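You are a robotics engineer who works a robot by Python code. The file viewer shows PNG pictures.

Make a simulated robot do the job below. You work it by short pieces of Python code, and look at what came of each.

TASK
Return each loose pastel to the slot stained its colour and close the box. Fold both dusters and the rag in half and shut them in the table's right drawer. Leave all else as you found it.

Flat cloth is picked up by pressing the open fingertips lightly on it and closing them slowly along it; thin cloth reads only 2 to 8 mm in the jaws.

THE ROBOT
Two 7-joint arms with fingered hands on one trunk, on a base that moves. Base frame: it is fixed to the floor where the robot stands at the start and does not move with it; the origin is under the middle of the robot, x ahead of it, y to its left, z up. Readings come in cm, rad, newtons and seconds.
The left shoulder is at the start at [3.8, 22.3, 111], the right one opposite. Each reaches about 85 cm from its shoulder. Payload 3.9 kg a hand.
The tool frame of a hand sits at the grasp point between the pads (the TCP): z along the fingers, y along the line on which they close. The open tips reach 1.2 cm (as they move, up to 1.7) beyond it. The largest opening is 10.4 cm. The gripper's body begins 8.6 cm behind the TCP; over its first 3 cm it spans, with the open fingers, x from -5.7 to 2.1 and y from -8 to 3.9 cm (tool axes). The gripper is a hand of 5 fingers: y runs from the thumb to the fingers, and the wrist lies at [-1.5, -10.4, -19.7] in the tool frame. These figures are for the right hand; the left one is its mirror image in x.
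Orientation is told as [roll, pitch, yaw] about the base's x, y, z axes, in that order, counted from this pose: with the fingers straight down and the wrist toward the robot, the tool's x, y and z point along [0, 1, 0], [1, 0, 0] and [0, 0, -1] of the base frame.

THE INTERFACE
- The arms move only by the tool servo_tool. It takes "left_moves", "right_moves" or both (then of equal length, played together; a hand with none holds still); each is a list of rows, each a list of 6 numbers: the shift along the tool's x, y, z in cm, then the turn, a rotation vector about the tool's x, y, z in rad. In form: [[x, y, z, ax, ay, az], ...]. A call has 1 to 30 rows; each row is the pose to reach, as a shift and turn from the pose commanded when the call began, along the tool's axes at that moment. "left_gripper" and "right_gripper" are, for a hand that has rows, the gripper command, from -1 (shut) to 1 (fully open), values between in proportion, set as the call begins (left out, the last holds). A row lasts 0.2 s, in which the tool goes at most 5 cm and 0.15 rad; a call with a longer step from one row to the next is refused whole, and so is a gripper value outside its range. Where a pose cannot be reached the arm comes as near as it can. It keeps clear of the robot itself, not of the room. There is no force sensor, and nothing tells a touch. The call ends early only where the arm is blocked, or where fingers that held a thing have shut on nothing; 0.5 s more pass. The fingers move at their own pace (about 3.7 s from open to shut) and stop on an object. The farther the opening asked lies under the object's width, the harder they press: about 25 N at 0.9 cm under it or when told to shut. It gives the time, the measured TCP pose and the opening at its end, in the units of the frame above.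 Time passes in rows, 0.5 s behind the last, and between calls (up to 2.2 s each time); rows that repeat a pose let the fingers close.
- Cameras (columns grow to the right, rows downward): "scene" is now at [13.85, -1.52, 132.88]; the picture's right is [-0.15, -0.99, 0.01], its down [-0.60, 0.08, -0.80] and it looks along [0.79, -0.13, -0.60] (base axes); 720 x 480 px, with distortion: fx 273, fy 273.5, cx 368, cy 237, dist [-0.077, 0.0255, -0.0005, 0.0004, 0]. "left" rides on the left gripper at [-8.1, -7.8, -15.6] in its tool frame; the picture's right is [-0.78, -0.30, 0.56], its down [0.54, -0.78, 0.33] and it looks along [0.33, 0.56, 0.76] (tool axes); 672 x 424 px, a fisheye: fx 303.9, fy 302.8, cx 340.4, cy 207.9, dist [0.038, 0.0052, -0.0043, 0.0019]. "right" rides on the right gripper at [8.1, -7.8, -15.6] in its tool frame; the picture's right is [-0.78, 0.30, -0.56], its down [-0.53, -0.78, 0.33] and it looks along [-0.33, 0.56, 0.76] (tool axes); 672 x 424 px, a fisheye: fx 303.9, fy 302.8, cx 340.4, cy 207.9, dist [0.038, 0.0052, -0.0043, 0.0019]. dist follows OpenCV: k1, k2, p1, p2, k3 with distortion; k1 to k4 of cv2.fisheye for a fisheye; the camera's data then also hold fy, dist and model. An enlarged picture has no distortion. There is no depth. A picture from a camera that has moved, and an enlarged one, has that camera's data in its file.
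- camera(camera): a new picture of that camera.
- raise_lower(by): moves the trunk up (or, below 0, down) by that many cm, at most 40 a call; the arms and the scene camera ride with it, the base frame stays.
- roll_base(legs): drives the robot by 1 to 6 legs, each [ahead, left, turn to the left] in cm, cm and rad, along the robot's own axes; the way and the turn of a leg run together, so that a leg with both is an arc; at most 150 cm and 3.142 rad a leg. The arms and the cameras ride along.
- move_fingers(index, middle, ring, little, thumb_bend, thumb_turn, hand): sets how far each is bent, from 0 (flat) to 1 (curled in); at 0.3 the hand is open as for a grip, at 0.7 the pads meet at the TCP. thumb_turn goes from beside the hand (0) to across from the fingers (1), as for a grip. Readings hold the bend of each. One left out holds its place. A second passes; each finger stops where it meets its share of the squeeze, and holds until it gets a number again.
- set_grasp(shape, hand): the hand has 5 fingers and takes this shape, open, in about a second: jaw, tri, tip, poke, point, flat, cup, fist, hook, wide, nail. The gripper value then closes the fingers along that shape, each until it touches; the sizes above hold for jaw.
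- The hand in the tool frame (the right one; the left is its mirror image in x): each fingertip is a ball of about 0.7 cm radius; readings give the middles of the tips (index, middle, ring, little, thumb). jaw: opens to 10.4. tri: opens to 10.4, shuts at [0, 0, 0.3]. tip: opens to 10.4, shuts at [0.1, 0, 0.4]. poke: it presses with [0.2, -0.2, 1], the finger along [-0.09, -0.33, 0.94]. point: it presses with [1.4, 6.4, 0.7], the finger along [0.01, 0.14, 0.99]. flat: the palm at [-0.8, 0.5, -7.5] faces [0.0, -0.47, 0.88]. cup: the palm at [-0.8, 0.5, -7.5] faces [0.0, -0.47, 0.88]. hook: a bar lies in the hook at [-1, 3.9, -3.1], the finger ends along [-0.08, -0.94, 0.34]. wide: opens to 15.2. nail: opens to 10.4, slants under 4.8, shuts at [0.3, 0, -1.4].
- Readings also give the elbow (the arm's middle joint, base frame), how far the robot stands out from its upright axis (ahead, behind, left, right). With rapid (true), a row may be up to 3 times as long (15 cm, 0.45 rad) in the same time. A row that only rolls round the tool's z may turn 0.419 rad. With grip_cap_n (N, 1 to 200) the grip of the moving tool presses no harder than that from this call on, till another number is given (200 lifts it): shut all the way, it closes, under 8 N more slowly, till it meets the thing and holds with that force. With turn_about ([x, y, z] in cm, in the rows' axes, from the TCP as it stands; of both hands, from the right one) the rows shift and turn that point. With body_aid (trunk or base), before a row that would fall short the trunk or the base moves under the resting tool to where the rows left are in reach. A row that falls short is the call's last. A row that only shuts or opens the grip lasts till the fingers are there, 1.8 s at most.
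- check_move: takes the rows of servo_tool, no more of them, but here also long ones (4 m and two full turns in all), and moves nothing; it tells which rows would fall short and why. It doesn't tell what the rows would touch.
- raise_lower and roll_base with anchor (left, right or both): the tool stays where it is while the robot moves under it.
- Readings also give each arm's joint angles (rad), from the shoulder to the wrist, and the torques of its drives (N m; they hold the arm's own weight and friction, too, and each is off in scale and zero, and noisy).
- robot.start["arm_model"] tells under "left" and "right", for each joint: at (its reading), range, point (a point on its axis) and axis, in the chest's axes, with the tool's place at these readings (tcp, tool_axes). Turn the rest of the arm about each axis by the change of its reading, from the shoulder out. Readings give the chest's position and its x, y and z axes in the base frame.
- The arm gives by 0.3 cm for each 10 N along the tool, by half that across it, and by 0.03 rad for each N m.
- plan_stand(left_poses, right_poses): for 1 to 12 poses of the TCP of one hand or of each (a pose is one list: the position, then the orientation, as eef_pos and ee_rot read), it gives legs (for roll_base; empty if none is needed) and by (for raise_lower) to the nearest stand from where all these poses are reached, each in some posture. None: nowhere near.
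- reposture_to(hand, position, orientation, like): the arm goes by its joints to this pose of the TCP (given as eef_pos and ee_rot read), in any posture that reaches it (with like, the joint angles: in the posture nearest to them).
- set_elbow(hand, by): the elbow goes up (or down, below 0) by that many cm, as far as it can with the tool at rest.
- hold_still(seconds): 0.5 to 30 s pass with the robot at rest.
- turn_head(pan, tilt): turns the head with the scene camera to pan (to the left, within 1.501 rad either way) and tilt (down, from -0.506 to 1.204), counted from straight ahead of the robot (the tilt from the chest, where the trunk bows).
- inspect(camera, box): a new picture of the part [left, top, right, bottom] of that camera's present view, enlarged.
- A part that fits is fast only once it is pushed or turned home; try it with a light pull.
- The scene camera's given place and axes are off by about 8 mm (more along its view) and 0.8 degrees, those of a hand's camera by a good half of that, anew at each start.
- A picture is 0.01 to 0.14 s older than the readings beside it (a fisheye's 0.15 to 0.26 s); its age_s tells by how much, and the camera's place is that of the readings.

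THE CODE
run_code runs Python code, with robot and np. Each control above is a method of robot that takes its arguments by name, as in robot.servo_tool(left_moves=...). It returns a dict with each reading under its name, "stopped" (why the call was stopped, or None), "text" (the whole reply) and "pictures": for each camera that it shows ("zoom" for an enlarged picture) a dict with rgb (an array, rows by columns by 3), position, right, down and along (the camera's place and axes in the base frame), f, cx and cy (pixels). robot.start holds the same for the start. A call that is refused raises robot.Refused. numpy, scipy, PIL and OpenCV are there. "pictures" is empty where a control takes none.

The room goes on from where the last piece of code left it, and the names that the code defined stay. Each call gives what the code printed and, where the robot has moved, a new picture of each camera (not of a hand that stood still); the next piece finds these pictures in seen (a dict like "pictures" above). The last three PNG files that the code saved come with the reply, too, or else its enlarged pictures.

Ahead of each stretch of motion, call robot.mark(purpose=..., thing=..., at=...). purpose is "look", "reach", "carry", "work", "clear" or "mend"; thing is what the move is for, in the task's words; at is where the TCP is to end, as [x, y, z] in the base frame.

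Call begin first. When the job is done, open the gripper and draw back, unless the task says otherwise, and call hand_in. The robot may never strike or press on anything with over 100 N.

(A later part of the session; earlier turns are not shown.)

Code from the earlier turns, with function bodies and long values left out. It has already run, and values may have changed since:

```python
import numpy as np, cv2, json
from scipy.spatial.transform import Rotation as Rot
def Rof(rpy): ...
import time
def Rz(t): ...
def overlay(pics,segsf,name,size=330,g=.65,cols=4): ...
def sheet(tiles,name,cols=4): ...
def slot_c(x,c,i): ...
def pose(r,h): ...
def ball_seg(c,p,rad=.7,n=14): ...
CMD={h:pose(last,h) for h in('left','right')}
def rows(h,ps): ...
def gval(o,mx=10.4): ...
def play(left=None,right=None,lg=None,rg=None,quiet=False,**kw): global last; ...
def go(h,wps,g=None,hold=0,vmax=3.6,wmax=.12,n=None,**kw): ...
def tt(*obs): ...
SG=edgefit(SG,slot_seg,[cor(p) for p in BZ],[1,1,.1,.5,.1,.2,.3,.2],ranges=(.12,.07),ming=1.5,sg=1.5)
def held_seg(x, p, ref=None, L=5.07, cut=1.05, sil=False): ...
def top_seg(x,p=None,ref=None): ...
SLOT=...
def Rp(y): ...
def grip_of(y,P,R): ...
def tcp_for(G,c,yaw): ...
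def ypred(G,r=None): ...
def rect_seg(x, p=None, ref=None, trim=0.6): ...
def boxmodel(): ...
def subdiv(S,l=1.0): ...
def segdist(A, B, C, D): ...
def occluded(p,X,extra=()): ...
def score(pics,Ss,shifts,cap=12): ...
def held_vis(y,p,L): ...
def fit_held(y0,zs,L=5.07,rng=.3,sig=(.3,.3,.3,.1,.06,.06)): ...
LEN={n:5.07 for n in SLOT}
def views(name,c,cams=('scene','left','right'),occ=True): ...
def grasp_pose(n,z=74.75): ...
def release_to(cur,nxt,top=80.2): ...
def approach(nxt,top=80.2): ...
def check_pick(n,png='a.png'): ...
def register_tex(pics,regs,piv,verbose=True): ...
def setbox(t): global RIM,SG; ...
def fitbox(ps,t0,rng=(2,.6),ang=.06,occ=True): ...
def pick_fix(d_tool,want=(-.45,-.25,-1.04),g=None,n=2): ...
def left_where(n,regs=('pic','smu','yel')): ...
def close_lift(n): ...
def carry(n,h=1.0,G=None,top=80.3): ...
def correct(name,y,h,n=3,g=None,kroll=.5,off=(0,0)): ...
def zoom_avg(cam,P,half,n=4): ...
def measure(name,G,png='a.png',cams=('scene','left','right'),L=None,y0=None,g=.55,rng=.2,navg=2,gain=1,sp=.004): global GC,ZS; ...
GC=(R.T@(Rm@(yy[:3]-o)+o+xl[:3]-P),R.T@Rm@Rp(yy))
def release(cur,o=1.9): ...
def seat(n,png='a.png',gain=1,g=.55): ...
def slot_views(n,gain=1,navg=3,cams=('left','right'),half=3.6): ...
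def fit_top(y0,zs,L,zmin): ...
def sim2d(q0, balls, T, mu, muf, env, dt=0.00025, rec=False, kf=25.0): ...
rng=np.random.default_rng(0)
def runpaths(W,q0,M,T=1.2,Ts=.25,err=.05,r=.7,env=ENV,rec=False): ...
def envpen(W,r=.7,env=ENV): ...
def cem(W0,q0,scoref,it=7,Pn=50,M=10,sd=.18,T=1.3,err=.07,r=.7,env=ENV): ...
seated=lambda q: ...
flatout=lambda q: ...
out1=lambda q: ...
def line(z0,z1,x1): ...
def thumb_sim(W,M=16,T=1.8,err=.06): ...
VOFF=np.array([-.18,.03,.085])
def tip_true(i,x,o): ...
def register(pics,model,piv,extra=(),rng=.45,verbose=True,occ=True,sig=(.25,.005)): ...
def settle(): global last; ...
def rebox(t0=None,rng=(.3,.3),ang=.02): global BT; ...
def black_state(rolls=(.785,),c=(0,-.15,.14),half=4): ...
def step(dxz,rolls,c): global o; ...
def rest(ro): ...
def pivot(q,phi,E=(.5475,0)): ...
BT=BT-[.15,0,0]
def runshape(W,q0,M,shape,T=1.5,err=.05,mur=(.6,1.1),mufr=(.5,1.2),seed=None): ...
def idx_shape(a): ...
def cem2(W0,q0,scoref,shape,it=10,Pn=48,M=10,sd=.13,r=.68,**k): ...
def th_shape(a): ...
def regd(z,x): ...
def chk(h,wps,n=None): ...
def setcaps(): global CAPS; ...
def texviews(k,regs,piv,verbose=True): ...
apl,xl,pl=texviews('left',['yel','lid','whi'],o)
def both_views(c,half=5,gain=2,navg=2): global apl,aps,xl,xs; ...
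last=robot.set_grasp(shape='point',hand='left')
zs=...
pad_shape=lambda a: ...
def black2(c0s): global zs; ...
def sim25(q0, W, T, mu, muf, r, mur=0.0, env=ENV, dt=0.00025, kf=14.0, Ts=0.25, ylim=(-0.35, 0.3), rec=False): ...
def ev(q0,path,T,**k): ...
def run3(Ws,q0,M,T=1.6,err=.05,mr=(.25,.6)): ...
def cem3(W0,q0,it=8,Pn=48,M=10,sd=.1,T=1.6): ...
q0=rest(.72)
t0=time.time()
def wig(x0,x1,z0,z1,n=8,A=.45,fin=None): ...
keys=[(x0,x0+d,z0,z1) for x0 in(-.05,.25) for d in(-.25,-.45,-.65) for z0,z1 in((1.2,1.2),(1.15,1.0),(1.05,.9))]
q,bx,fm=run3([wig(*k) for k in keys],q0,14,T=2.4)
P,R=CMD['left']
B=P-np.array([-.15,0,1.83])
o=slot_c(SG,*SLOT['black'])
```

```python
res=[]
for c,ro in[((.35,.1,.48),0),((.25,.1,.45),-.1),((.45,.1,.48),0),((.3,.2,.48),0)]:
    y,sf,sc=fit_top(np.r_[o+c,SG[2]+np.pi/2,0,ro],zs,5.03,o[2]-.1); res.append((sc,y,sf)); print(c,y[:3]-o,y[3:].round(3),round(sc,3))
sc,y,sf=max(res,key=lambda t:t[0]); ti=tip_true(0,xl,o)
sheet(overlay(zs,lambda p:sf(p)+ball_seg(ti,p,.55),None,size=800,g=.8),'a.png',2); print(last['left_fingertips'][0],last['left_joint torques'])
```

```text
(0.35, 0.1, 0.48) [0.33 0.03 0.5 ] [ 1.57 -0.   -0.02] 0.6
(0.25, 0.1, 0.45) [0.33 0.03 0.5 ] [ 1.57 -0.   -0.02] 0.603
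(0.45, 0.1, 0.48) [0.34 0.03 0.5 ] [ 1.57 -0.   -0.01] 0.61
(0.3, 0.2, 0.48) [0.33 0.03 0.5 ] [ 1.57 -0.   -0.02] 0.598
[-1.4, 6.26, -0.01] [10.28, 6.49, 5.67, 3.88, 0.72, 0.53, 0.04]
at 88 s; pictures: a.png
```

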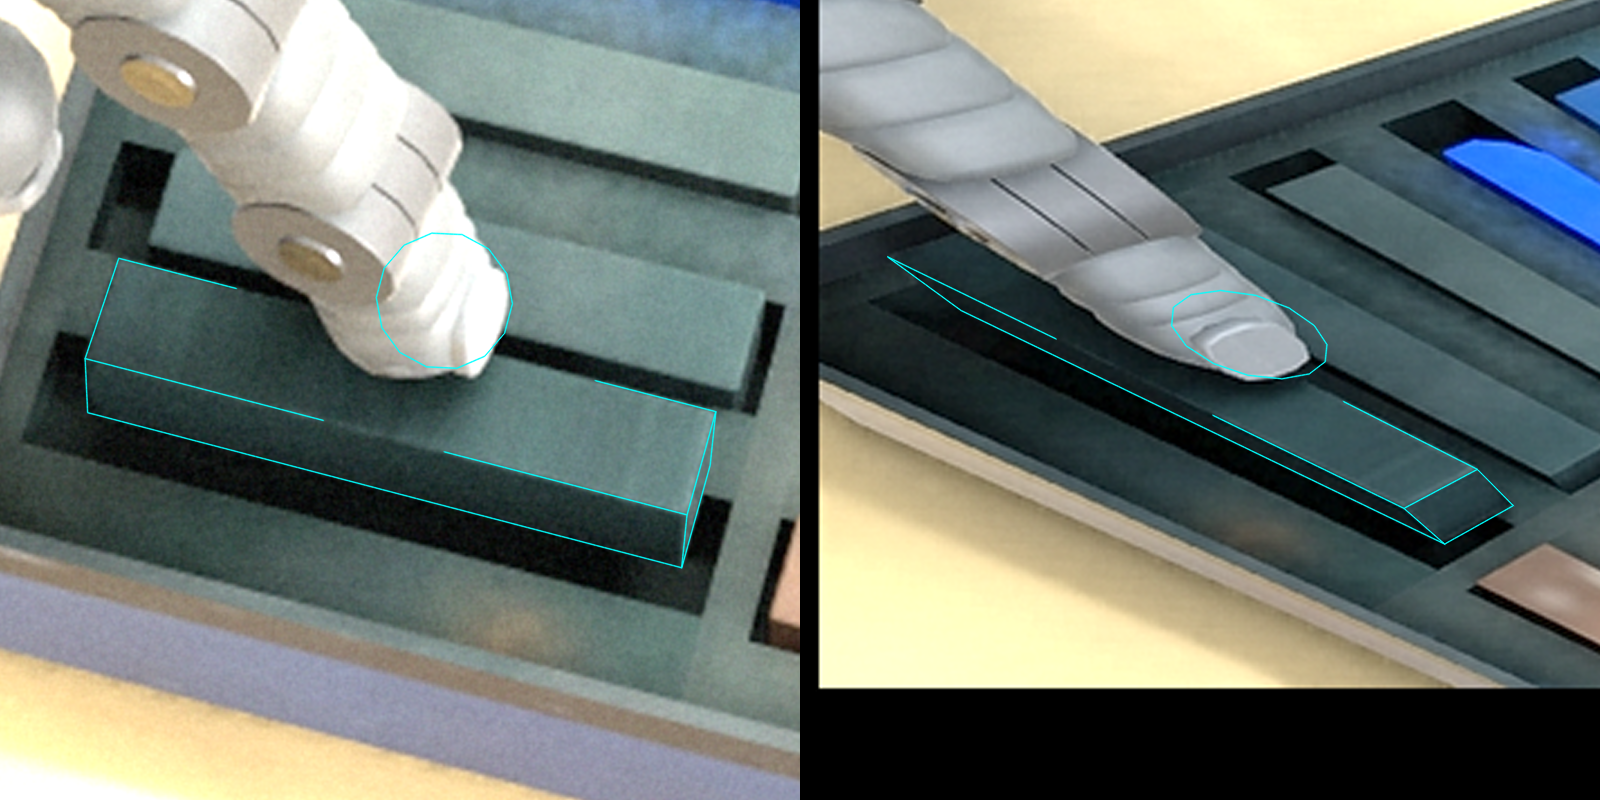

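```python
def run4(Ws,q0,M,T=2.,err=.04,mr=(.25,.55),ylim=(-5,5)):
    Ws=np.array(Ws,float);Pn=len(Ws); r=rng.uniform(.48,.62,M); e=rng.normal(0,err,(M,1,3))*[1.5,.6,1]; e[:,0,1]+=r-.55
    W=np.repeat(Ws,M,0)+np.tile(e,(Pn,1,1)); t=lambda a:np.tile(a,Pn)
    q,bx,fm,_=sim25(np.tile(q0,(Pn*M,1)).astype(float),W,T,t(np.linspace(*mr,M)),t(rng.uniform(1.0,1.5,M)),t(r),t(rng.uniform(0,.3,M)),ylim=ylim)
    return q.reshape(Pn,M,4),bx.reshape(Pn,M),fm.reshape(Pn,M)
def zig(dx,z0,z1,n=6,A=.3,xe=.3):
    return [(.88,1.46,0),(.88,z0,0)]+[(.88+dx*(i+1)/n,z0+(z1-z0)*(i+1)/n,A*(-1)**i) for i in range(n)]+[((.88+dx+xe)/2,1.0,0),(xe,.65,0),(xe,1.7,0)]
keys=[(dx,z0,z1,6,.3,xe) for dx in(-.25,-.35,-.5) for z0,z1 in((1.38,1.38),(1.3,1.3),(1.3,1.1)) for xe in(.3,.55)]
q,bx,fm=run4([zig(*k) for k in keys],[.33,.475,0],14,T=2.2)
for i,k in enumerate(keys): print(k,seated(q[i]).mean().round(2),q[i,:,1].round(1),abs(bx[i]).max().round(1),fm[i].max().round())
outs=[[(.88,1.46,0),(.88,z,0),(.88+dx/2,z,-dy/2),(.88+dx,z,-dy),(.88+dx*1.5,z,-dy/2),(.88+2*dx,z,0),(.88+2*dx,2,0)] for z in(1.35,1.25) for dx,dy in((.2,.6),(.3,.6),(.45,.6))]
q,bx,fm=run4(outs,[.33,.475,0],14,T=1.6)
for i in range(len(outs)): print(outs[i][3],q[i,:,0].round(1),abs(bx[i]).max().round(1))
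```

```text
(-0.25, 1.38, 1.38, 6, 0.3, 0.3) 0.21 [ 0.1  0.1 -0.2  0.1  0.1  0.1  0.1  0.1  0.1  0.1 -0.2  0.1 -0.2  0.1] 0.2 6.0
(-0.25, 1.38, 1.38, 6, 0.3, 0.55) 0.0 [0.1 0.1 0.1 0.1 0.1 0.1 0.1 0.1 0.1 0.1 0.1 0.1 0.1 0.1] 0.0 4.0
(-0.25, 1.3, 1.3, 6, 0.3, 0.3) 0.07 [ 0.1  0.1  0.1  0.1  0.1  0.1  0.1  0.1 -0.2  0.1  0.1  0.1  0.1  0.1] 0.1 6.0
(-0.25, 1.3, 1.3, 6, 0.3, 0.55) 0.07 [ 0.1  0.1  0.1  0.1  0.1  0.1  0.1  0.1 -0.2  0.1  0.1  0.1  0.1  0.1] 0.0 4.0
(-0.25, 1.3, 1.1, 6, 0.3, 0.3) 0.29 [ 0.1  0.1  0.1 -0.2  0.1 -0.2  0.1 -0.2  0.1  0.1 -0.2  0.1  0.1  0.1] 0.2 6.0
(-0.25, 1.3, 1.1, 6, 0.3, 0.55) 0.29 [ 0.1  0.1  0.1 -0.2  0.1 -0.2  0.1 -0.2  0.1  0.1 -0.2  0.1  0.1  0.1] 0.0 4.0
(-0.35, 1.38, 1.38, 6, 0.3, 0.3) 0.29 [ 0.1  0.1 -0.2  0.1  0.1  0.1  0.1  0.1  0.1  0.1 -0.2  0.1 -0.2 -0.2] 0.1 6.0
(-0.35, 1.38, 1.38, 6, 0.3, 0.55) 0.29 [ 0.1  0.1 -0.2  0.1  0.1  0.1  0.1  0.1  0.1  0.1 -0.2  0.1 -0.2 -0.2] 0.0 4.0
(-0.35, 1.3, 1.3, 6, 0.3, 0.3) 0.0 [0.1 0.1 0.1 0.1 0.1 0.1 0.1 0.1 0.1 0.1 0.1 0.1 0.1 0.1] 0.1 6.0
(-0.35, 1.3, 1.3, 6, 0.3, 0.55) 0.0 [0.1 0.1 0.1 0.1 0.1 0.1 0.1 0.1 0.1 0.1 0.1 0.1 0.1 0.1] 0.0 4.0
(-0.35, 1.3, 1.1, 6, 0.3, 0.3) 0.29 [ 0.1  0.1  0.1 -0.2 -0.2  0.1  0.1 -0.2  0.1  0.1 -0.2  0.1  0.1  0.1] 0.2 6.0
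(-0.35, 1.3, 1.1, 6, 0.3, 0.55) 0.29 [ 0.1  0.1  0.1 -0.2 -0.2  0.1  0.1 -0.2  0.1  0.1 -0.2  0.1  0.1  0.1] 0.0 4.0
(-0.5, 1.38, 1.38, 6, 0.3, 0.3) 0.5 [ 0.1  0.1 -0.2  0.2  0.1  0.2 -0.2  0.1 -0.2 -0.2 -0.2  0.1 -0.2 -0.2] 0.3 5.0
(-0.5, 1.38, 1.38, 6, 0.3, 0.55) 0.43 [ 0.1  0.1 -0.2  0.1  0.1  0.1 -0.2  0.1  0.1 -0.2 -0.2  0.1 -0.2 -0.2] 0.0 3.0
(-0.5, 1.3, 1.3, 6, 0.3, 0.3) 0.43 [ 0.1  0.1  0.1  0.1  0.1  0.1 -0.2  0.1 -0.2 -0.2 -0.2  0.1 -0.2 -0.2] 0.4 6.0
(-0.5, 1.3, 1.3, 6, 0.3, 0.55) 0.29 [ 0.1  0.1  0.1  0.1  0.1  0.1  0.1  0.1  0.1 -0.2 -0.2  0.1 -0.2 -0.2] 0.0 3.0
(-0.5, 1.3, 1.1, 6, 0.3, 0.3) 0.21 [ 0.1  0.1  0.1  0.1  0.1 -0.2  0.1 -0.2  0.1  0.1 -0.2  0.1  0.1  0. ] 0.3 6.0
(-0.5, 1.3, 1.1, 6, 0.3, 0.55) 0.21 [ 0.1  0.1  0.1  0.1  0.1 -0.2  0.1 -0.2  0.1  0.1 -0.2  0.1  0.1  0.1] 0.0 4.0
(1.08, 1.35, -0.6) [-0.  -0.   0.   0.7  0.7  0.7  0.7 -0.   0.  -0.  -0.   0.  -0.  -0.1] 0.0
(1.18, 1.35, -0.6) [ 0.  -0.   0.   0.9  0.9  0.7 -0.  -0.  -0.  -0.   0.  -0.  -0.  -0.1] 0.0
(1.33, 1.35, -0.6) [ 0.  -0.  -0.  -0.   0.1 -0.  -0.  -0.   1.  -0.  -0.  -0.  -0.  -0. ] 0.0
(1.08, 1.25, -0.6) [ 0.  -0.   0.  -0.  -0.1 -0.  -0.  -0.  -0.  -0.  -0.  -0.  -0.   0.9] 0.0
(1.18, 1.25, -0.6) [ 0.  -0.   0.  -0.  -0.  -0.  -0.  -0.  -0.   0.9  0.9 -0.  -0.1  0.9] 0.0
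(1.33, 1.25, -0.6) [ 0.  -0.  -0.   1.  -0.   1.  -0.  -0.   0.9  0.9  0.9  0.9 -0.   0.9] 0.0
at 88 s; pictures: none, as the robot has not moved
```

```python
def cem4(W0,q0,sf_,it=10,Pn=48,M=12,sd=.09,T=2.,err=.06,fix=1):
    mean=np.array(W0,float);S=np.full(mean.shape,sd);S[:fix]=0;S[-1]=.02
    for j in range(it):
        W=mean+S*rng.normal(size=(Pn,)+mean.shape);W[0]=mean
        q,bx,fm=run4(W,q0,M,T,err); s=sf_(q)
        sc=s.mean(1)-.5*abs(bx).mean(1)-.015*fm.mean(1)-4*envpen(W[...,:2],.58)-.1*np.abs(np.diff(W[:,1:-1],2,axis=1)).mean((1,2))
        el=np.argsort(-sc)[:Pn//6]; print(np.round([sc[0],s[0].mean()],2),end=''); mean=W[el].mean(0);S[fix:]=.6*S[fix:]+.4*W[el].std(0)[fix:]+.003
    print('\n',mean.round(2).tolist()); q,bx,fm=run4([mean],q0,24,T,err); print(q[0,:,0].round(1),q[0,:,1].round(1),q[0,:,3].round(1),bx[0].round(1),fm[0].round(0),sep='\n'); return mean
good=lambda q:1.2*seated(q)+(q[...,0]>.62)*(q[...,1]>.4)
t0=time.time()
W6=cem4([(-.85,1.6,0),(-.8,1.15,0),(-.55,1.03,0),(-.25,1.05,0),(0.05,1.17,0),(.35,1.25,0),(.6,1.28,-.1),(.8,1.28,-.35),(.95,1.28,-.1),(.95,2.,-.1)],rest(.72),good,it=9);print(time.time()-t0)
```

```text
[0.71 0.77][0.85 0.92][0.87 0.92][0.95 1.  ][0.95 1.  ][0.95 1.  ][0.95 1.  ][0.96 1.  ][0.98 1.02]
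 [[-0.85, 1.6, 0.0], [-0.72, 1.19, 0.14], [-0.54, 1.07, 0.1], [-0.34, 1.09, 0.07], [0.07, 1.25, 0.05], [0.28, 1.32, -0.04], [0.59, 1.39, -0.18], [0.77, 1.36, -0.36], [1.05, 1.45, -0.13], [0.91, 2.05, -0.09]]
[ 1.   1.   1.   1.   1.   0.9  1.   1.   1.   1.   1.   1.   0.9  1.   0.9  1.   1.   1.   1.   1.  -0.   1.   0.9  0.8]
[ 0.5  0.5  0.5  0.5  0.5  0.5  0.5  0.5  0.5  0.5  0.5  0.5  0.5  0.5  0.5  0.5  0.5  0.5  0.5  0.5 -0.2  0.5  0.5  0.5]
[-0.2 -0.2 -0.3 -0.2 -0.2 -0.2 -0.3 -0.2 -0.2 -0.2 -0.3 -0.3 -0.2 -0.3 -0.2 -0.3 -0.3 -0.2 -0.2 -0.3 -0.2 -0.3 -0.2 -0.2]
[0. 0. 0. 0. 0. 0. 0. 0. 0. 0. 0. 0. 0. 0. 0. 0. 0. 0. 0. 0. 0. 0. 0. 0.]
[2. 2. 2. 1. 2. 2. 2. 2. 3. 2. 2. 2. 1. 2. 2. 2. 2. 1. 2. 2. 2. 2. 2. 1.]
76.662752866745
at 88 s; pictures: none, as the robot has not moved
```

```python
P,R=CMD['left']; B=P-np.array([.9,0,1.46])
robot.mark(purpose='mend',thing='black pastel',at=(B+[1.05,0,1.33]).tolist())
r=play(left=[(B+[dx,dy+.1,dz],R) for dx,dz,dy in[(.75,1.75,0),(-.2,1.7,0),(-.85,1.45,.1),(-.74,1.1,.14),(-.54,.98,.1),(-.3,1.0,.07),(0,1.12,.05),(.28,1.21,-.04),(.55,1.27,-.18),(.77,1.26,-.36),(1.02,1.32,-.13)]]); settle()
ps=rebox(BT,rng=(.8,.3),ang=.02); o=slot_c(SG,*SLOT['black'])
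y=black2([((.95,-.1,.48),0),((.7,0,.48),0),((.4,0,.48),0),((.85,-.1,.58),.25)])
```

```text
left at [115.81  71.02  76.89] rpy [0.0, -0.202, -1.571] err [-0.09 -0.01  0.07] [-0.002, -0.0, -0.001] open 0.0 elb [92.6, 102.8, 94.0] t 90.4
  n [614, 660] med [0.023, 0.019]
box 0.8 [2.017, 0.124, -0.008]
left reg [-0.36  0.43 -0.14] thumb [0.56 3.51 3.26] index [ 0.92 -0.23  1.29]
(0.95, -0.1, 0.48) [ 0.97 -0.19  0.41] [ 1.57  0.03 -0.  ] 0.573
(0.7, 0, 0.48) [ 0.93 -0.17  0.49] [ 1.59 -0.01 -0.  ] 0.55
(0.4, 0, 0.48) [ 0.28 -0.22  0.55] [1.58 0.01 0.17] 0.317
(0.85, -0.1, 0.58) [ 0.97 -0.19  0.41] [ 1.57  0.03 -0.  ] 0.571
at 91 s; pictures: scene, left, a.png
```

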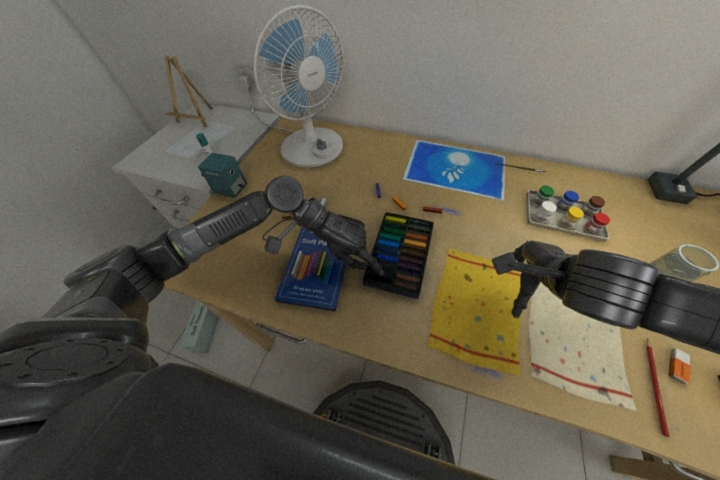

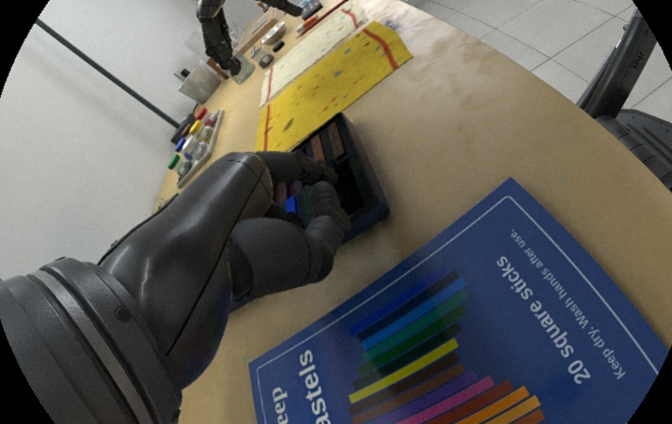

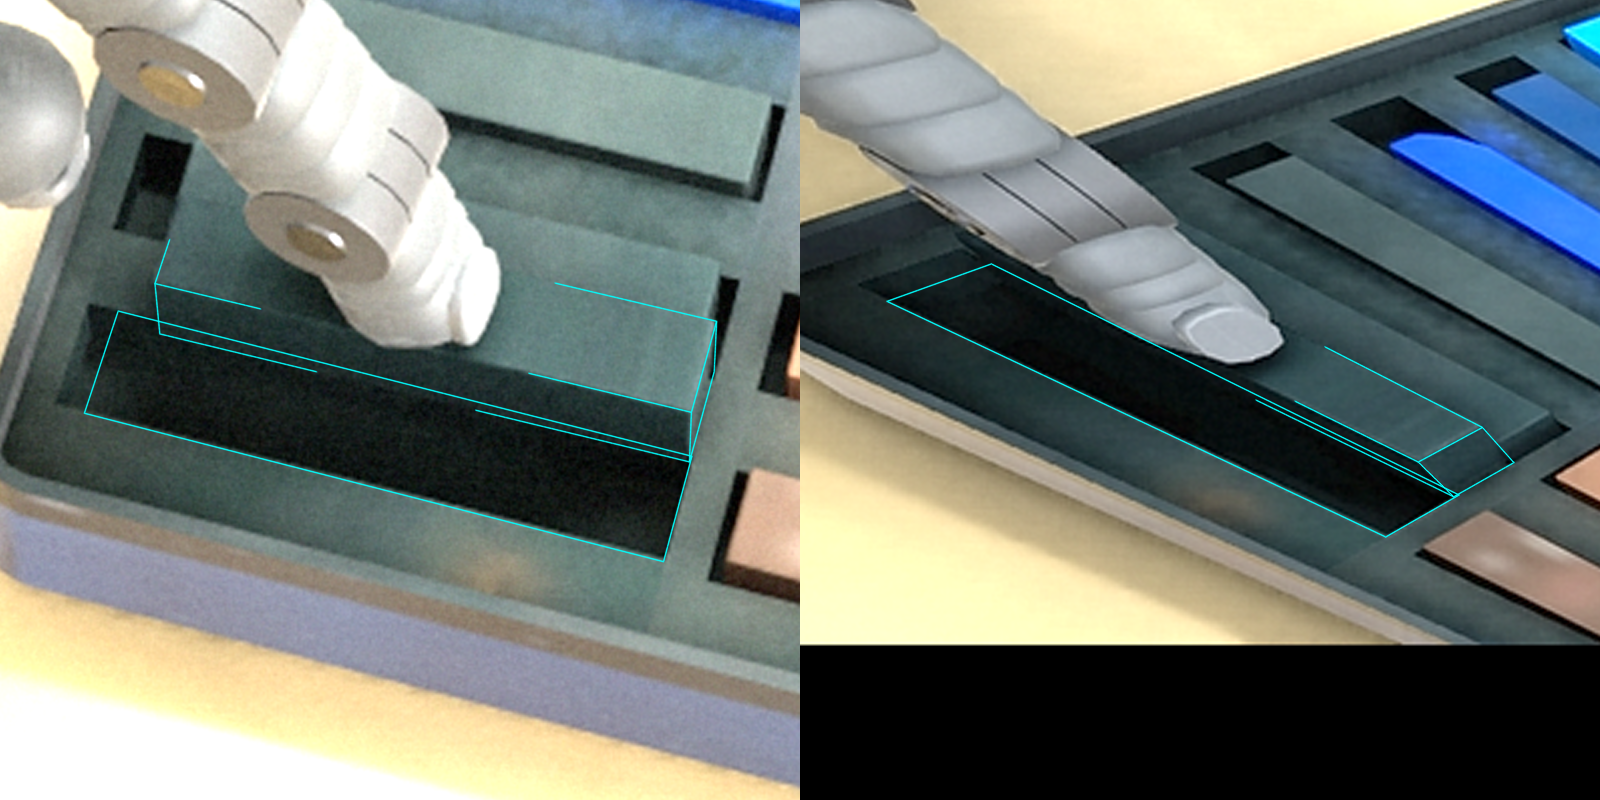

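```python
t0=time.time()
Ws=[[(1.0,1.7,0),(xs_,1.7,0),(xs_,z0,0),(xs_-d/3,z0+dz/3,0),(xs_-2*d/3,z0+2*dz/3,0),(xs_-d,z0+dz,0),(xs_-d,2.,0)] for xs_ in(.3,.55,.8) for z0 in(1.38,1.25) for d,dz in((.6,0),(.9,0),(.6,-.2),(.9,-.2),(1.2,-.3))]
q,bx,fm=run4(Ws,[.95,.475,0],12,T=1.3)
for i,w in enumerate(Ws): print(w[2],np.round(w[5],2),seated(q[i]).mean().round(2),q[i,:,1].round(1),abs(bx[i]).max().round(1))
```

```text
(0.3, 1.38, 0) [-0.3   1.38  0.  ] 0.0 [0.1 0.5 0.5 0.5 0.5 0.5 0.5 0.5 0.5 0.5 0.5 0.5] 0.0
(0.3, 1.38, 0) [-0.6   1.38  0.  ] 0.0 [0.1 0.5 0.5 0.5 0.5 0.5 0.5 0.5 0.5 0.5 0.5 0.5] 0.0
(0.3, 1.38, 0) [-0.3   1.18  0.  ] 0.17 [ 0.1  0.1  0.1  0.5 -0.2  0.5  0.5 -0.2  0.5  0.5  0.5  0.5] 0.0
(0.3, 1.38, 0) [-0.6   1.18  0.  ] 0.08 [ 0.1  0.1  0.1  0.1  0.1  0.1  0.1 -0.2  0.5  0.5  0.1  0.1] 0.0
(0.3, 1.38, 0) [-0.9   1.08  0.  ] 0.0 [0.1 0.1 0.1 0.1 0.1 0.1 0.1 0.1 0.5 0.5 0.1 0.1] 0.0
(0.3, 1.25, 0) [-0.3   1.25  0.  ] 0.42 [ 0.1  0.1  0.2 -0.2 -0.2 -0.2 -0.2  0.5  0.5  0.5 -0.2  0.5] 0.0
(0.3, 1.25, 0) [-0.6   1.25  0.  ] 0.0 [0.1 0.1 0.1 0.1 0.1 0.1 0.1 0.1 0.5 0.5 0.1 0.1] 0.0
(0.3, 1.25, 0) [-0.3   1.05  0.  ] 0.0 [0.1 0.1 0.2 0.5 0.5 0.5 0.5 0.5 0.5 0.5 0.5 0.5] 0.0
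(0.3, 1.25, 0) [-0.6   1.05  0.  ] 0.08 [ 0.1  0.1  0.1  0.1  0.1  0.1  0.1  0.1 -0.2  0.5  0.1  0.1] 0.0
(0.3, 1.25, 0) [-0.9   0.95  0.  ] 0.08 [ 0.1  0.1  0.1  0.1  0.1  0.1  0.1  0.1 -0.2  0.5  0.1  0.1] 0.0
(0.55, 1.38, 0) [-0.05  1.38  0.  ] 0.08 [ 0.1  0.1  0.1  0.5  0.5  0.5 -0.2  0.5  0.5  0.5  0.5  0.5] 0.0
(0.55, 1.38, 0) [-0.35  1.38  0.  ] 0.0 [0.1 0.1 0.1 0.1 0.1 0.1 0.1 0.5 0.5 0.5 0.5 0.1] 0.0
(0.55, 1.38, 0) [-0.05  1.18  0.  ] 0.17 [ 0.1 -0.2 -0.2  0.5  0.5  0.5  0.5  0.5  0.5  0.5  0.5  0.5] 0.0
(0.55, 1.38, 0) [-0.35  1.18  0.  ] 0.17 [ 0.1  0.1  0.1  0.1  0.1  0.1  0.1  0.1  0.1  0.1 -0.2 -0.2] 0.0
(0.55, 1.38, 0) [-0.65  1.08  0.  ] 0.0 [0.1 0.1 0.1 0.1 0.1 0.1 0.1 0.1 0.1 0.1 0.1 0.2] 0.0
(0.55, 1.25, 0) [-0.05  1.25  0.  ] 0.08 [ 0.1  0.1 -0.2  0.5  0.5  0.5  0.5  0.5  0.5  0.5  0.5  0.5] 0.0
(0.55, 1.25, 0) [-0.35  1.25  0.  ] 0.08 [ 0.1  0.1  0.1  0.1  0.1  0.1  0.1  0.1  0.1  0.1  0.1 -0.2] 0.0
(0.55, 1.25, 0) [-0.05  1.05  0.  ] 0.0 [0.1 0.5 0.5 0.5 0.5 0.5 0.5 0.5 0.5 0.5 0.5 0.5] 0.0
(0.55, 1.25, 0) [-0.35  1.05  0.  ] 0.08 [ 0.1  0.1  0.1  0.1  0.1  0.1  0.1  0.1  0.1  0.1  0.1 -0.2] 0.0
(0.55, 1.25, 0) [-0.65  0.95  0.  ] 0.08 [ 0.1  0.1  0.1  0.1  0.1  0.1  0.1  0.1  0.1  0.1  0.1 -0.2] 0.0
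(0.8, 1.38, 0) [0.2  1.38 0.  ] 0.17 [ 0.1 -0.2 -0.2  0.1  0.5  0.5  0.5  0.5  0.5  0.5  0.5  0.5] 0.0
(0.8, 1.38, 0) [-0.1   1.38  0.  ] 0.17 [ 0.1  0.1  0.1  0.1  0.1  0.1  0.1  0.1  0.1  0.1 -0.2 -0.2] 0.0
(0.8, 1.38, 0) [0.2  1.18 0.  ] 0.08 [ 0.1  0.1 -0.2  0.5  0.5  0.5  0.5  0.5  0.5  0.5  0.5  0.5] 0.0
(0.8, 1.38, 0) [-0.1   1.18  0.  ] 0.33 [ 0.1  0.1  0.1  0.1  0.1  0.1 -0.2  0.2  0.1 -0.2 -0.2 -0.2] 0.0
(0.8, 1.38, 0) [-0.4   1.08  0.  ] 0.33 [ 0.1  0.1  0.1  0.1  0.1  0.1 -0.2 -0.2  0.1  0.1 -0.2 -0.2] 0.0
(0.8, 1.25, 0) [0.2  1.25 0.  ] 0.0 [0.1 0.1 0.1 0.5 0.5 0.5 0.5 0.5 0.5 0.5 0.5 0.5] 0.0
(0.8, 1.25, 0) [-0.1   1.25  0.  ] 0.33 [ 0.1  0.1  0.2  0.1  0.1  0.1 -0.2  0.1  0.1 -0.2 -0.2 -0.2] 0.0
(0.8, 1.25, 0) [0.2  1.05 0.  ] 0.0 [0.1 0.1 0.1 0.5 0.5 0.5 0.5 0.5 0.5 0.5 0.5 0.5] 0.0
(0.8, 1.25, 0) [-0.1   1.05  0.  ] 0.58 [ 0.1  0.1 -0.2  0.1  0.1 -0.2  0.1 -0.2 -0.2 -0.2 -0.2 -0.2] 0.0
(0.8, 1.25, 0) [-0.4   0.95  0.  ] 0.25 [ 0.1  0.1  0.1  0.1  0.1  0.1  0.1 -0.2  0.1  0.2 -0.2 -0.2] 0.0
at 91 s; pictures: none, as the robot has not moved
```

```python
P,R=CMD['left']; yb=np.r_[o+[.95,-.18,.4775],SG[2]+np.pi/2,0,0]
robot.mark(purpose='mend',thing='black pastel',at=(yb[:3]+[0,1.3,-1]).tolist())
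r=go('left',[(P+[0,0,1.2],R),(P+[0,-1,3.4],Rof([0,0,-1.5]))],n=3)
last=robot.set_grasp(shape='nail',hand='left')
RG=Rof([0,0,SG[2]+.02]); OFF0=np.array([.26,.14,.17])
want=yb[:3]+[0,1.0,0]; PG_=want-RG@np.array([-.42,-.1,-.93])-OFF0-[-.1,.03,.07]
r=go('left',[(np.r_[PG_[:2]+[0,1.5],80.3],Rof([0,0,-.55])),(PG_+[0,0,1.0],RG)],g=gval(1.8),wmax=.14,hold=1); settle(); setcaps(); print(last['left_fingertips'][::4],last['left_opening'])
zs,regs=slot_views('black',gain=2.5,navg=2,half=4); t4=tip_true(4,regs['left'],o);ti=tip_true(0,regs['left'],o); print('thumb',t4-o,'index',ti-o)
y,sf,sc=fit_top(yb,zs,5.03,o[2]-.1); print(y[:3]-o,y[3:].round(3),sc)
sheet(overlay(zs,lambda p:sf(p)+ball_seg(t4,p)+ball_seg(ti,p),None,size=700,g=.8),'a.png',2)
```

```text
left at [115.86  69.97  80.28] rpy [-0.002, 0.003, -1.498] err [-0.04 -0.06  0.06] [0.003, 0.002, 0.002] open 9.59 elb [95.8, 102.2, 96.0] t 92.0
left at [114.53  65.62  77.28] rpy [-0.002, -0.002, 0.021] err [-0.07 -0.05  0.06] [-0.002, -0.002, 0.001] open 1.73 elb [94.4, 93.7, 86.3] t 96.3
[[-0.23, 1.54, -1.45], [-0.17, -1.62, -1.51]] 1.73
left reg [-0.29 -0.15 -0.16] [-0.005, 0.002, -0.0]
right reg [-0.03 -0.01  0.02] [-0.002, 0.003, 0.004]
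thumb [-0.53  0.76  1.95] index [2.63 0.76 1.9 ]
[ 0.97 -0.11  0.46] [ 1.58 -0.01  0.  ] 0.5608414165916505
at 97 s; pictures: scene, left, a.png
```

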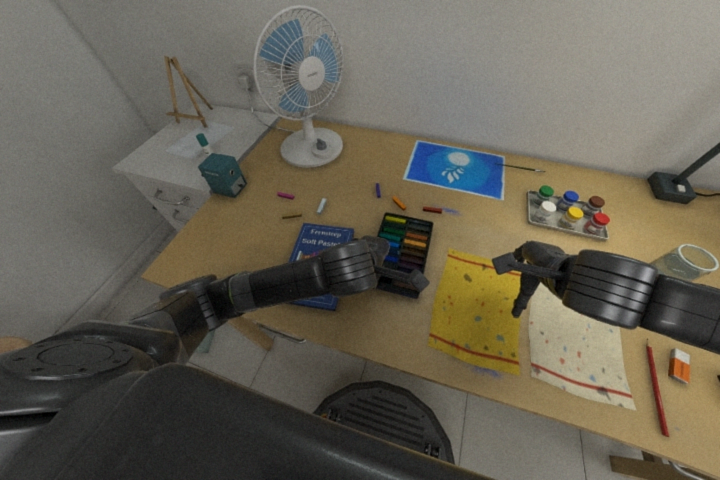

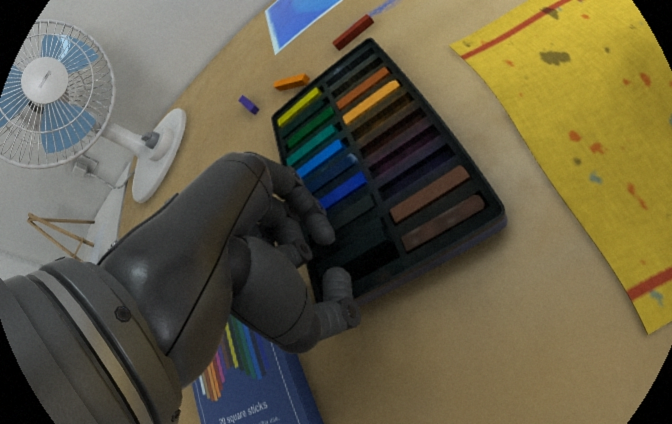

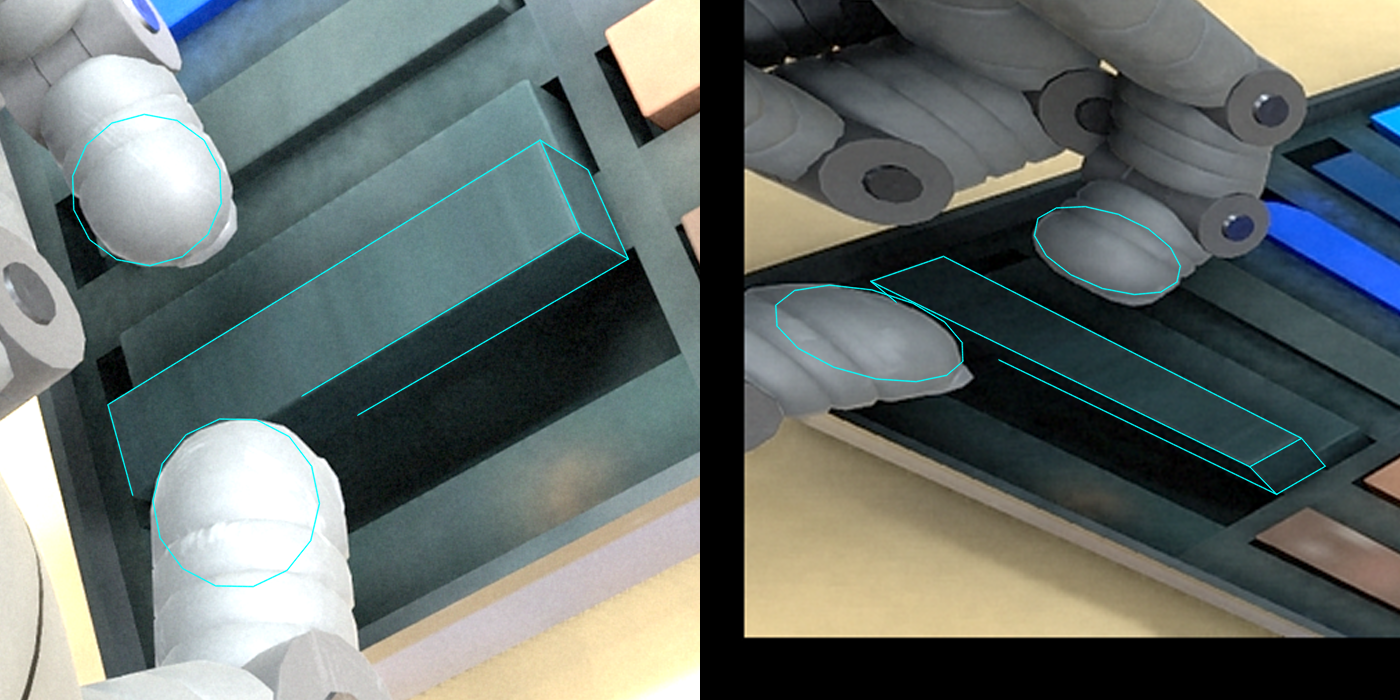

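```python
P,R=CMD['left']; P1=P+[0,.05,-1.02]
r=play(left=[(P1+[0,0,.4],R),(P1+[0,0,.1],R),(P1,R)]); print(r['left_joint torques'],r['left_fingertips'][::4])
r=play(left=[(P1,R)],lg=-1,grip_cap_n=5); print(r['left_fingertips'][::4])
r=play(left=[(P1+[0,0,.5],R),(P1+[-.4,0,1.0],R),(P1+[-.8,0,1.15],R)]); settle(); setcaps(); print(last['left_fingertips'][::4],last['left_opening'])
ps=rebox(BT,rng=(1.,.3),ang=.02); o=slot_c(SG,*SLOT['black'])
ft=np.array(last['left_fingertips']); G=(np.array([-.45-.9,(ft[0,1]+ft[4,1])/2-.1,-.88]),np.array([[1,.03,0],[.03,-1,0],[0,0,-1.]])/[1.00045,1.00045,1])
y=measure('black',G,g=.8,gain=3,navg=4,sp=.05,rng=.3)
```

```text
left at [114.53  65.62  76.25] rpy [0.0, -0.002, 0.017] err [-0.07 -0.1   0.05] [0.0, -0.002, -0.003] open 1.73 elb [94.0, 93.8, 86.1] t 97.7
[8.71, 1.63, 3.71, 4.51, -0.62, 0.43, 0.04] [[-0.23, 1.54, -1.45], [-0.17, -1.62, -1.51]]
left at [114.53  65.63  76.22] rpy [0.0, 0.0, 0.017] err [-0.07 -0.09  0.02] [0.0, 0.0, -0.003] open 0.68 elb [93.9, 93.8, 86.1] t 99.1
[[-0.41, 0.85, -1.4], [-0.18, -1.23, -1.53]]
left at [113.76  65.71  77.41] rpy [0.0, -0.002, 0.019] err [-0.04 -0.01  0.06] [0.0, -0.002, -0.001] open 0.65 elb [94.1, 93.8, 86.2] t 100.0
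[[-0.41, 0.85, -1.4], [-0.15, -1.19, -1.53]] 0.65
  n [588, 397] med [0.022, 0.021]
box 0.8 [2.014, 0.133, -0.008]
left reg [-0.27 -0.14 -0.16] [-0.005, 0.001, -0.001]; right reg [-0.02 -0.01  0.03] [-0.002, 0.003, 0.002];   n [94, 91] med [0.006, 0.006]
  n [101, 90] med [0.006, 0.006]
black vs slot: across -0.026 along -0.118 bottom above foam 1.156 yaw -0.0157 pitch -0.006 roll 0.030
in hand [-1.33 -0.37 -1.01] [0.999, 0.033, -0.001]
at 101 s; pictures: scene, left, a.png
```

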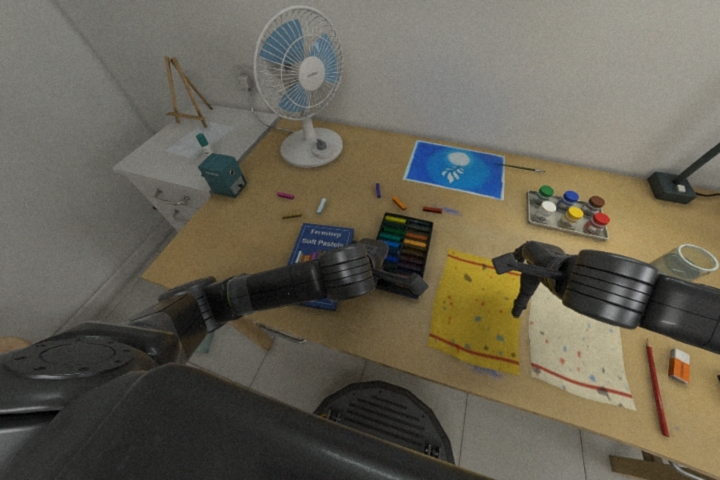

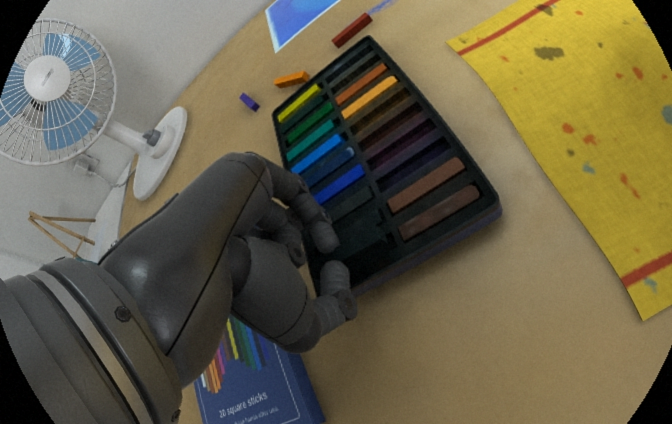

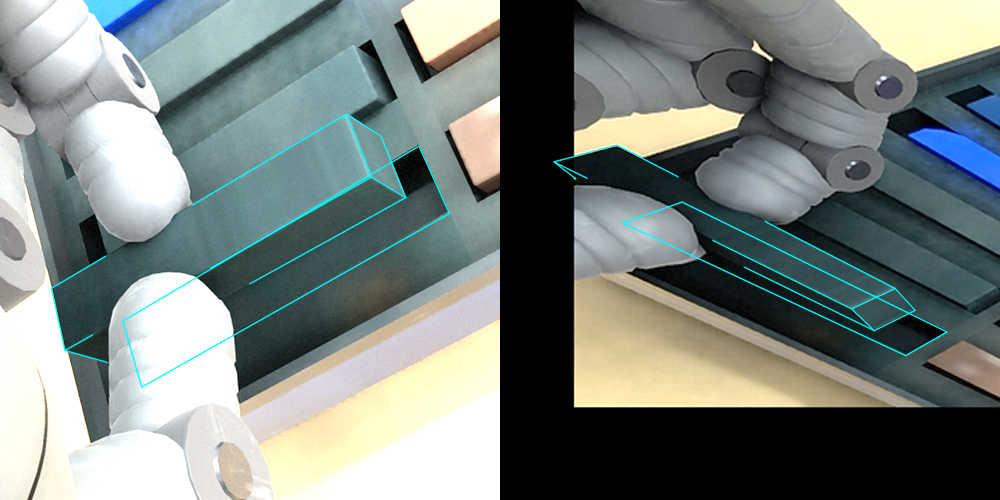

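```python
def aim(name,y,cz,alpha=.17,along=0.,across=0.,n=3,kroll=1.,lead=True,dead=.008):
    o=slot_c(SG,*SLOT[name]); yaw=y[3]-((y[3]-SG[2])%np.pi-np.pi/2)
    P,R=CMD['left']; d=o+Rz(SG[2])@np.array([across,along,cz])-y[:3]
    dR=Rp([0,0,0,yaw,-alpha,y[5]*(1-kroll)])@Rp(y).T
    if np.linalg.norm(Rot.from_matrix(dR).as_rotvec())<dead: dR=np.eye(3)
    Pm,_=pose(last,'left'); rv=Rot.from_matrix(dR).as_rotvec(); ps=[]
    for k in range(1,n+1):
        a=min(1,k/(n-1)) if (n>1 and lead) else k/n; b=np.sin(np.pi/2*k/n); Ra=Rot.from_rotvec(a*rv).as_matrix()
        ps.append((P+np.r_[a*d[:2],b*d[2]]+(np.eye(3)-Ra)@(y[:3]-Pm),Ra@R))
    return play(left=ps)
def ends(name,y):
    o=slot_c(SG,*SLOT[name]); L=LEN[name]
    for s,nm in((-1,'right'),(1,'left')): print('  ',nm,'bottom edge',Rz(SG[2]).T@(y[:3]+Rp(y)@np.array([s*L/2,0,-.4775])-o),end='')
    print()
r=aim('black',y,1.1,along=-.05,lead=False); settle()
y=measure('black',GC,g=.8,gain=3,navg=4,sp=.02); ends('black',y)
```

```text
left at [113.79  65.95  77.01] rpy [0.166, -0.037, 0.03] err [-0.05 -0.02 -0.02] [0.003, -0.001, 0.0] open 0.65 elb [95.8, 91.5, 85.9] t 102.4
left reg [-0.29 -0.15 -0.21] [-0.005, 0.001, -0.0]; right reg [-0.03 -0.    0.02] [-0.002, 0.003, 0.003];   n [101, 90] med [0.007, 0.005]
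  n [101, 90] med [0.007, 0.005]
black vs slot: across 0.028 along 0.044 bottom above foam 0.600 yaw 0.0031 pitch -0.170 roll -0.004
in hand [-1.32 -0.38 -1.  ] [0.999, 0.032, 0.001]
   right bottom edge [ 0.04 -2.35  0.18]   left bottom edge [0.02 2.6  1.03]
at 103 s; pictures: scene, left, a.png
```

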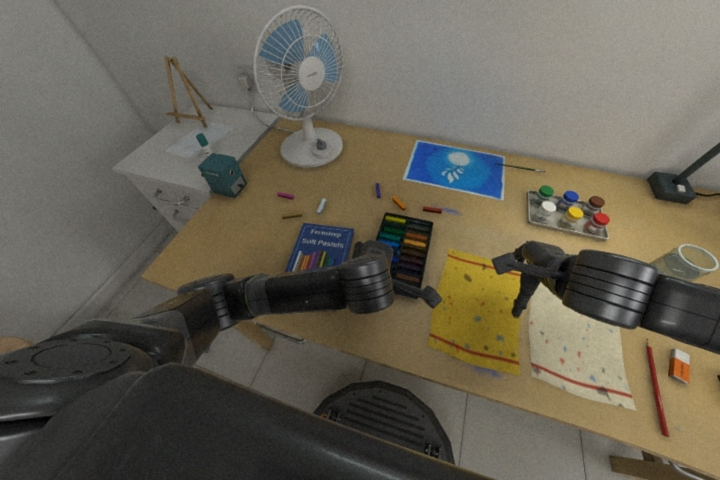

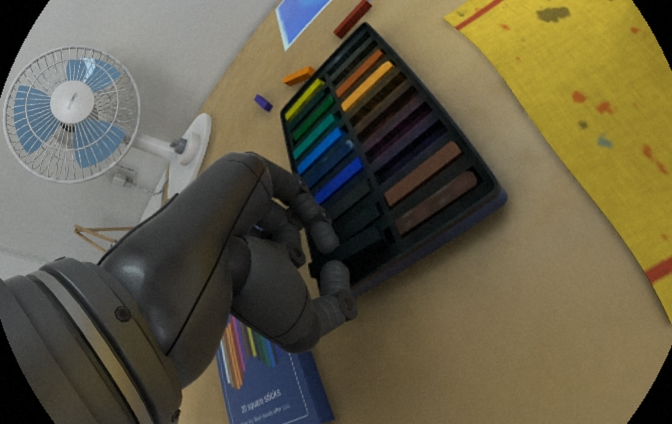

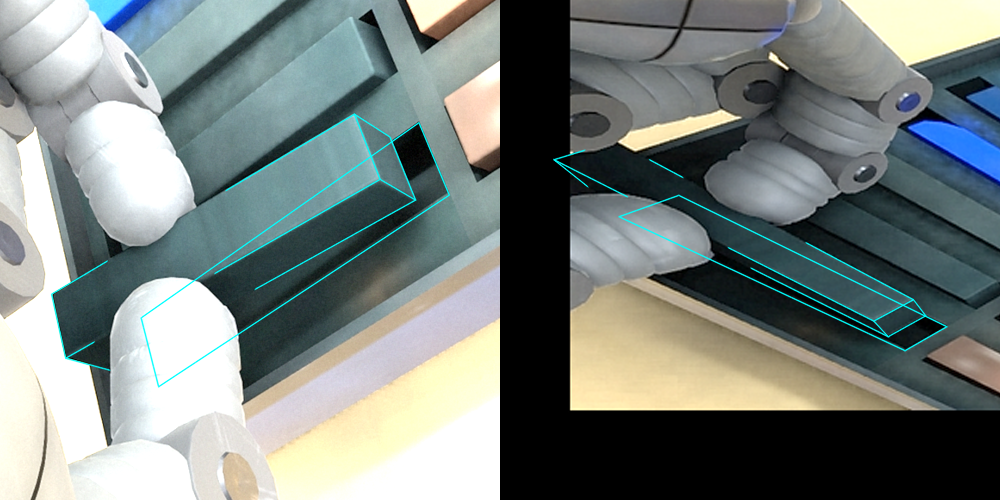

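```python
import inspect as _i
robot.mark(purpose='carry',thing='black pastel',at=(CMD['left'][0]+[0,0,-.6]).tolist())
aim('black',y,0.46,along=-.05)
settle()
y=measure('black',GC,g=.8,gain=3,navg=4,sp=.02); ends('black',y)
print(last['left_fingertips'][::4],last['left_opening'])
```

```text
left at [113.78  65.97  76.46] rpy [0.168, -0.035, 0.031] err [-0.03  0.1   0.04] [0.005, 0.001, 0.001] open 0.65 elb [95.6, 91.6, 85.8] t 103.7
left reg [-0.28 -0.17 -0.23] [-0.005, 0.0, -0.0]; right reg [-0.03 -0.01  0.02] [-0.002, 0.003, 0.003];   n [86, 64] med [0.006, 0.003]
  n [86, 64] med [0.006, 0.003]
black vs slot: across 0.005 along 0.045 bottom above foam 0.061 yaw 0.0058 pitch -0.180 roll -0.014
in hand [-1.33 -0.37 -0.99] [1.0, 0.029, -0.008]
   right bottom edge [ 0.02 -2.34 -0.38]   left bottom edge [-0.    2.61  0.52]
[[-0.41, 0.85, -1.4], [-0.15, -1.19, -1.53]] 0.65
at 104 s; pictures: scene, left, a.png
```

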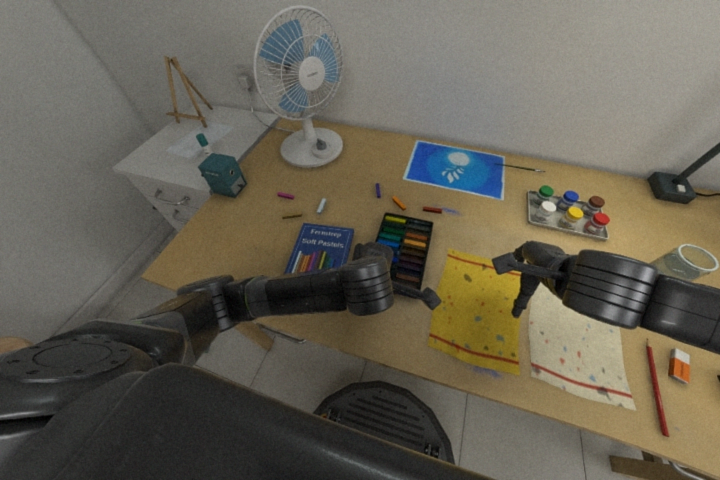

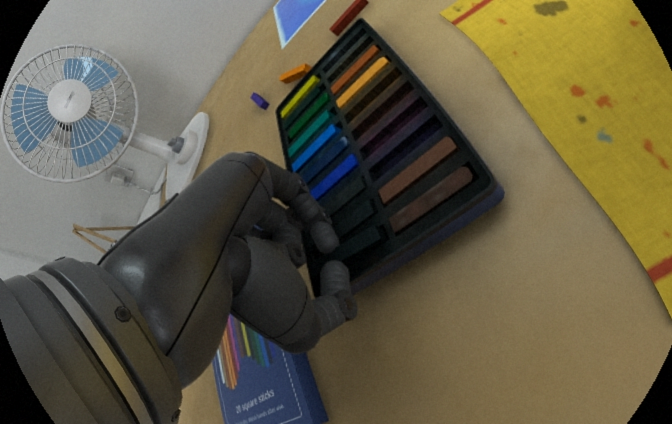

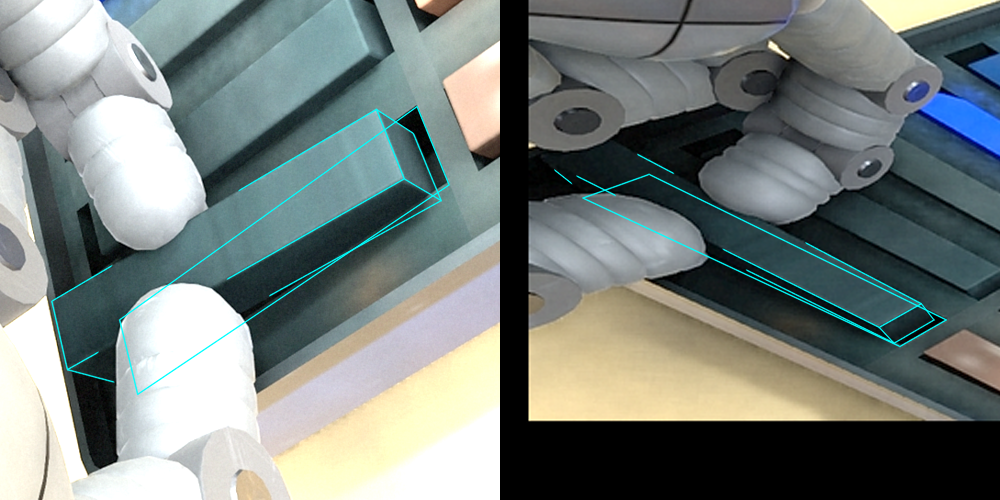

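```python
P,R=pose(last,'left')
for i in (0,4):
    t=P+np.array([.26,.14,.17])+R@(np.array(last['left_fingertips'][i])+VOFF); print(i,t-slot_c(SG,*SLOT['black']))
P,R=CMD['left']
play(left=[(P+[0,0,-.1],R)])
release('black',1.6); settle()
seat('black',gain=3,g=.8)
```

```text
0 [1.19 0.72 0.97]
4 [-0.86  0.9   1.06]
left at [113.76  65.9   76.39] rpy [0.168, -0.037, 0.031] err [-0.05  0.03  0.07] [0.005, -0.001, 0.001] open 0.65 elb [95.5, 91.5, 85.7] t 104.6
left at [113.76  65.92  78.31] rpy [0.166, -0.037, 0.03] err [-0.05  0.05 -0.01] [0.003, -0.001, 0.0] open 1.67 elb [96.3, 91.1, 86.0] t 106.6
at 107 s; pictures: scene, left, a.png
```

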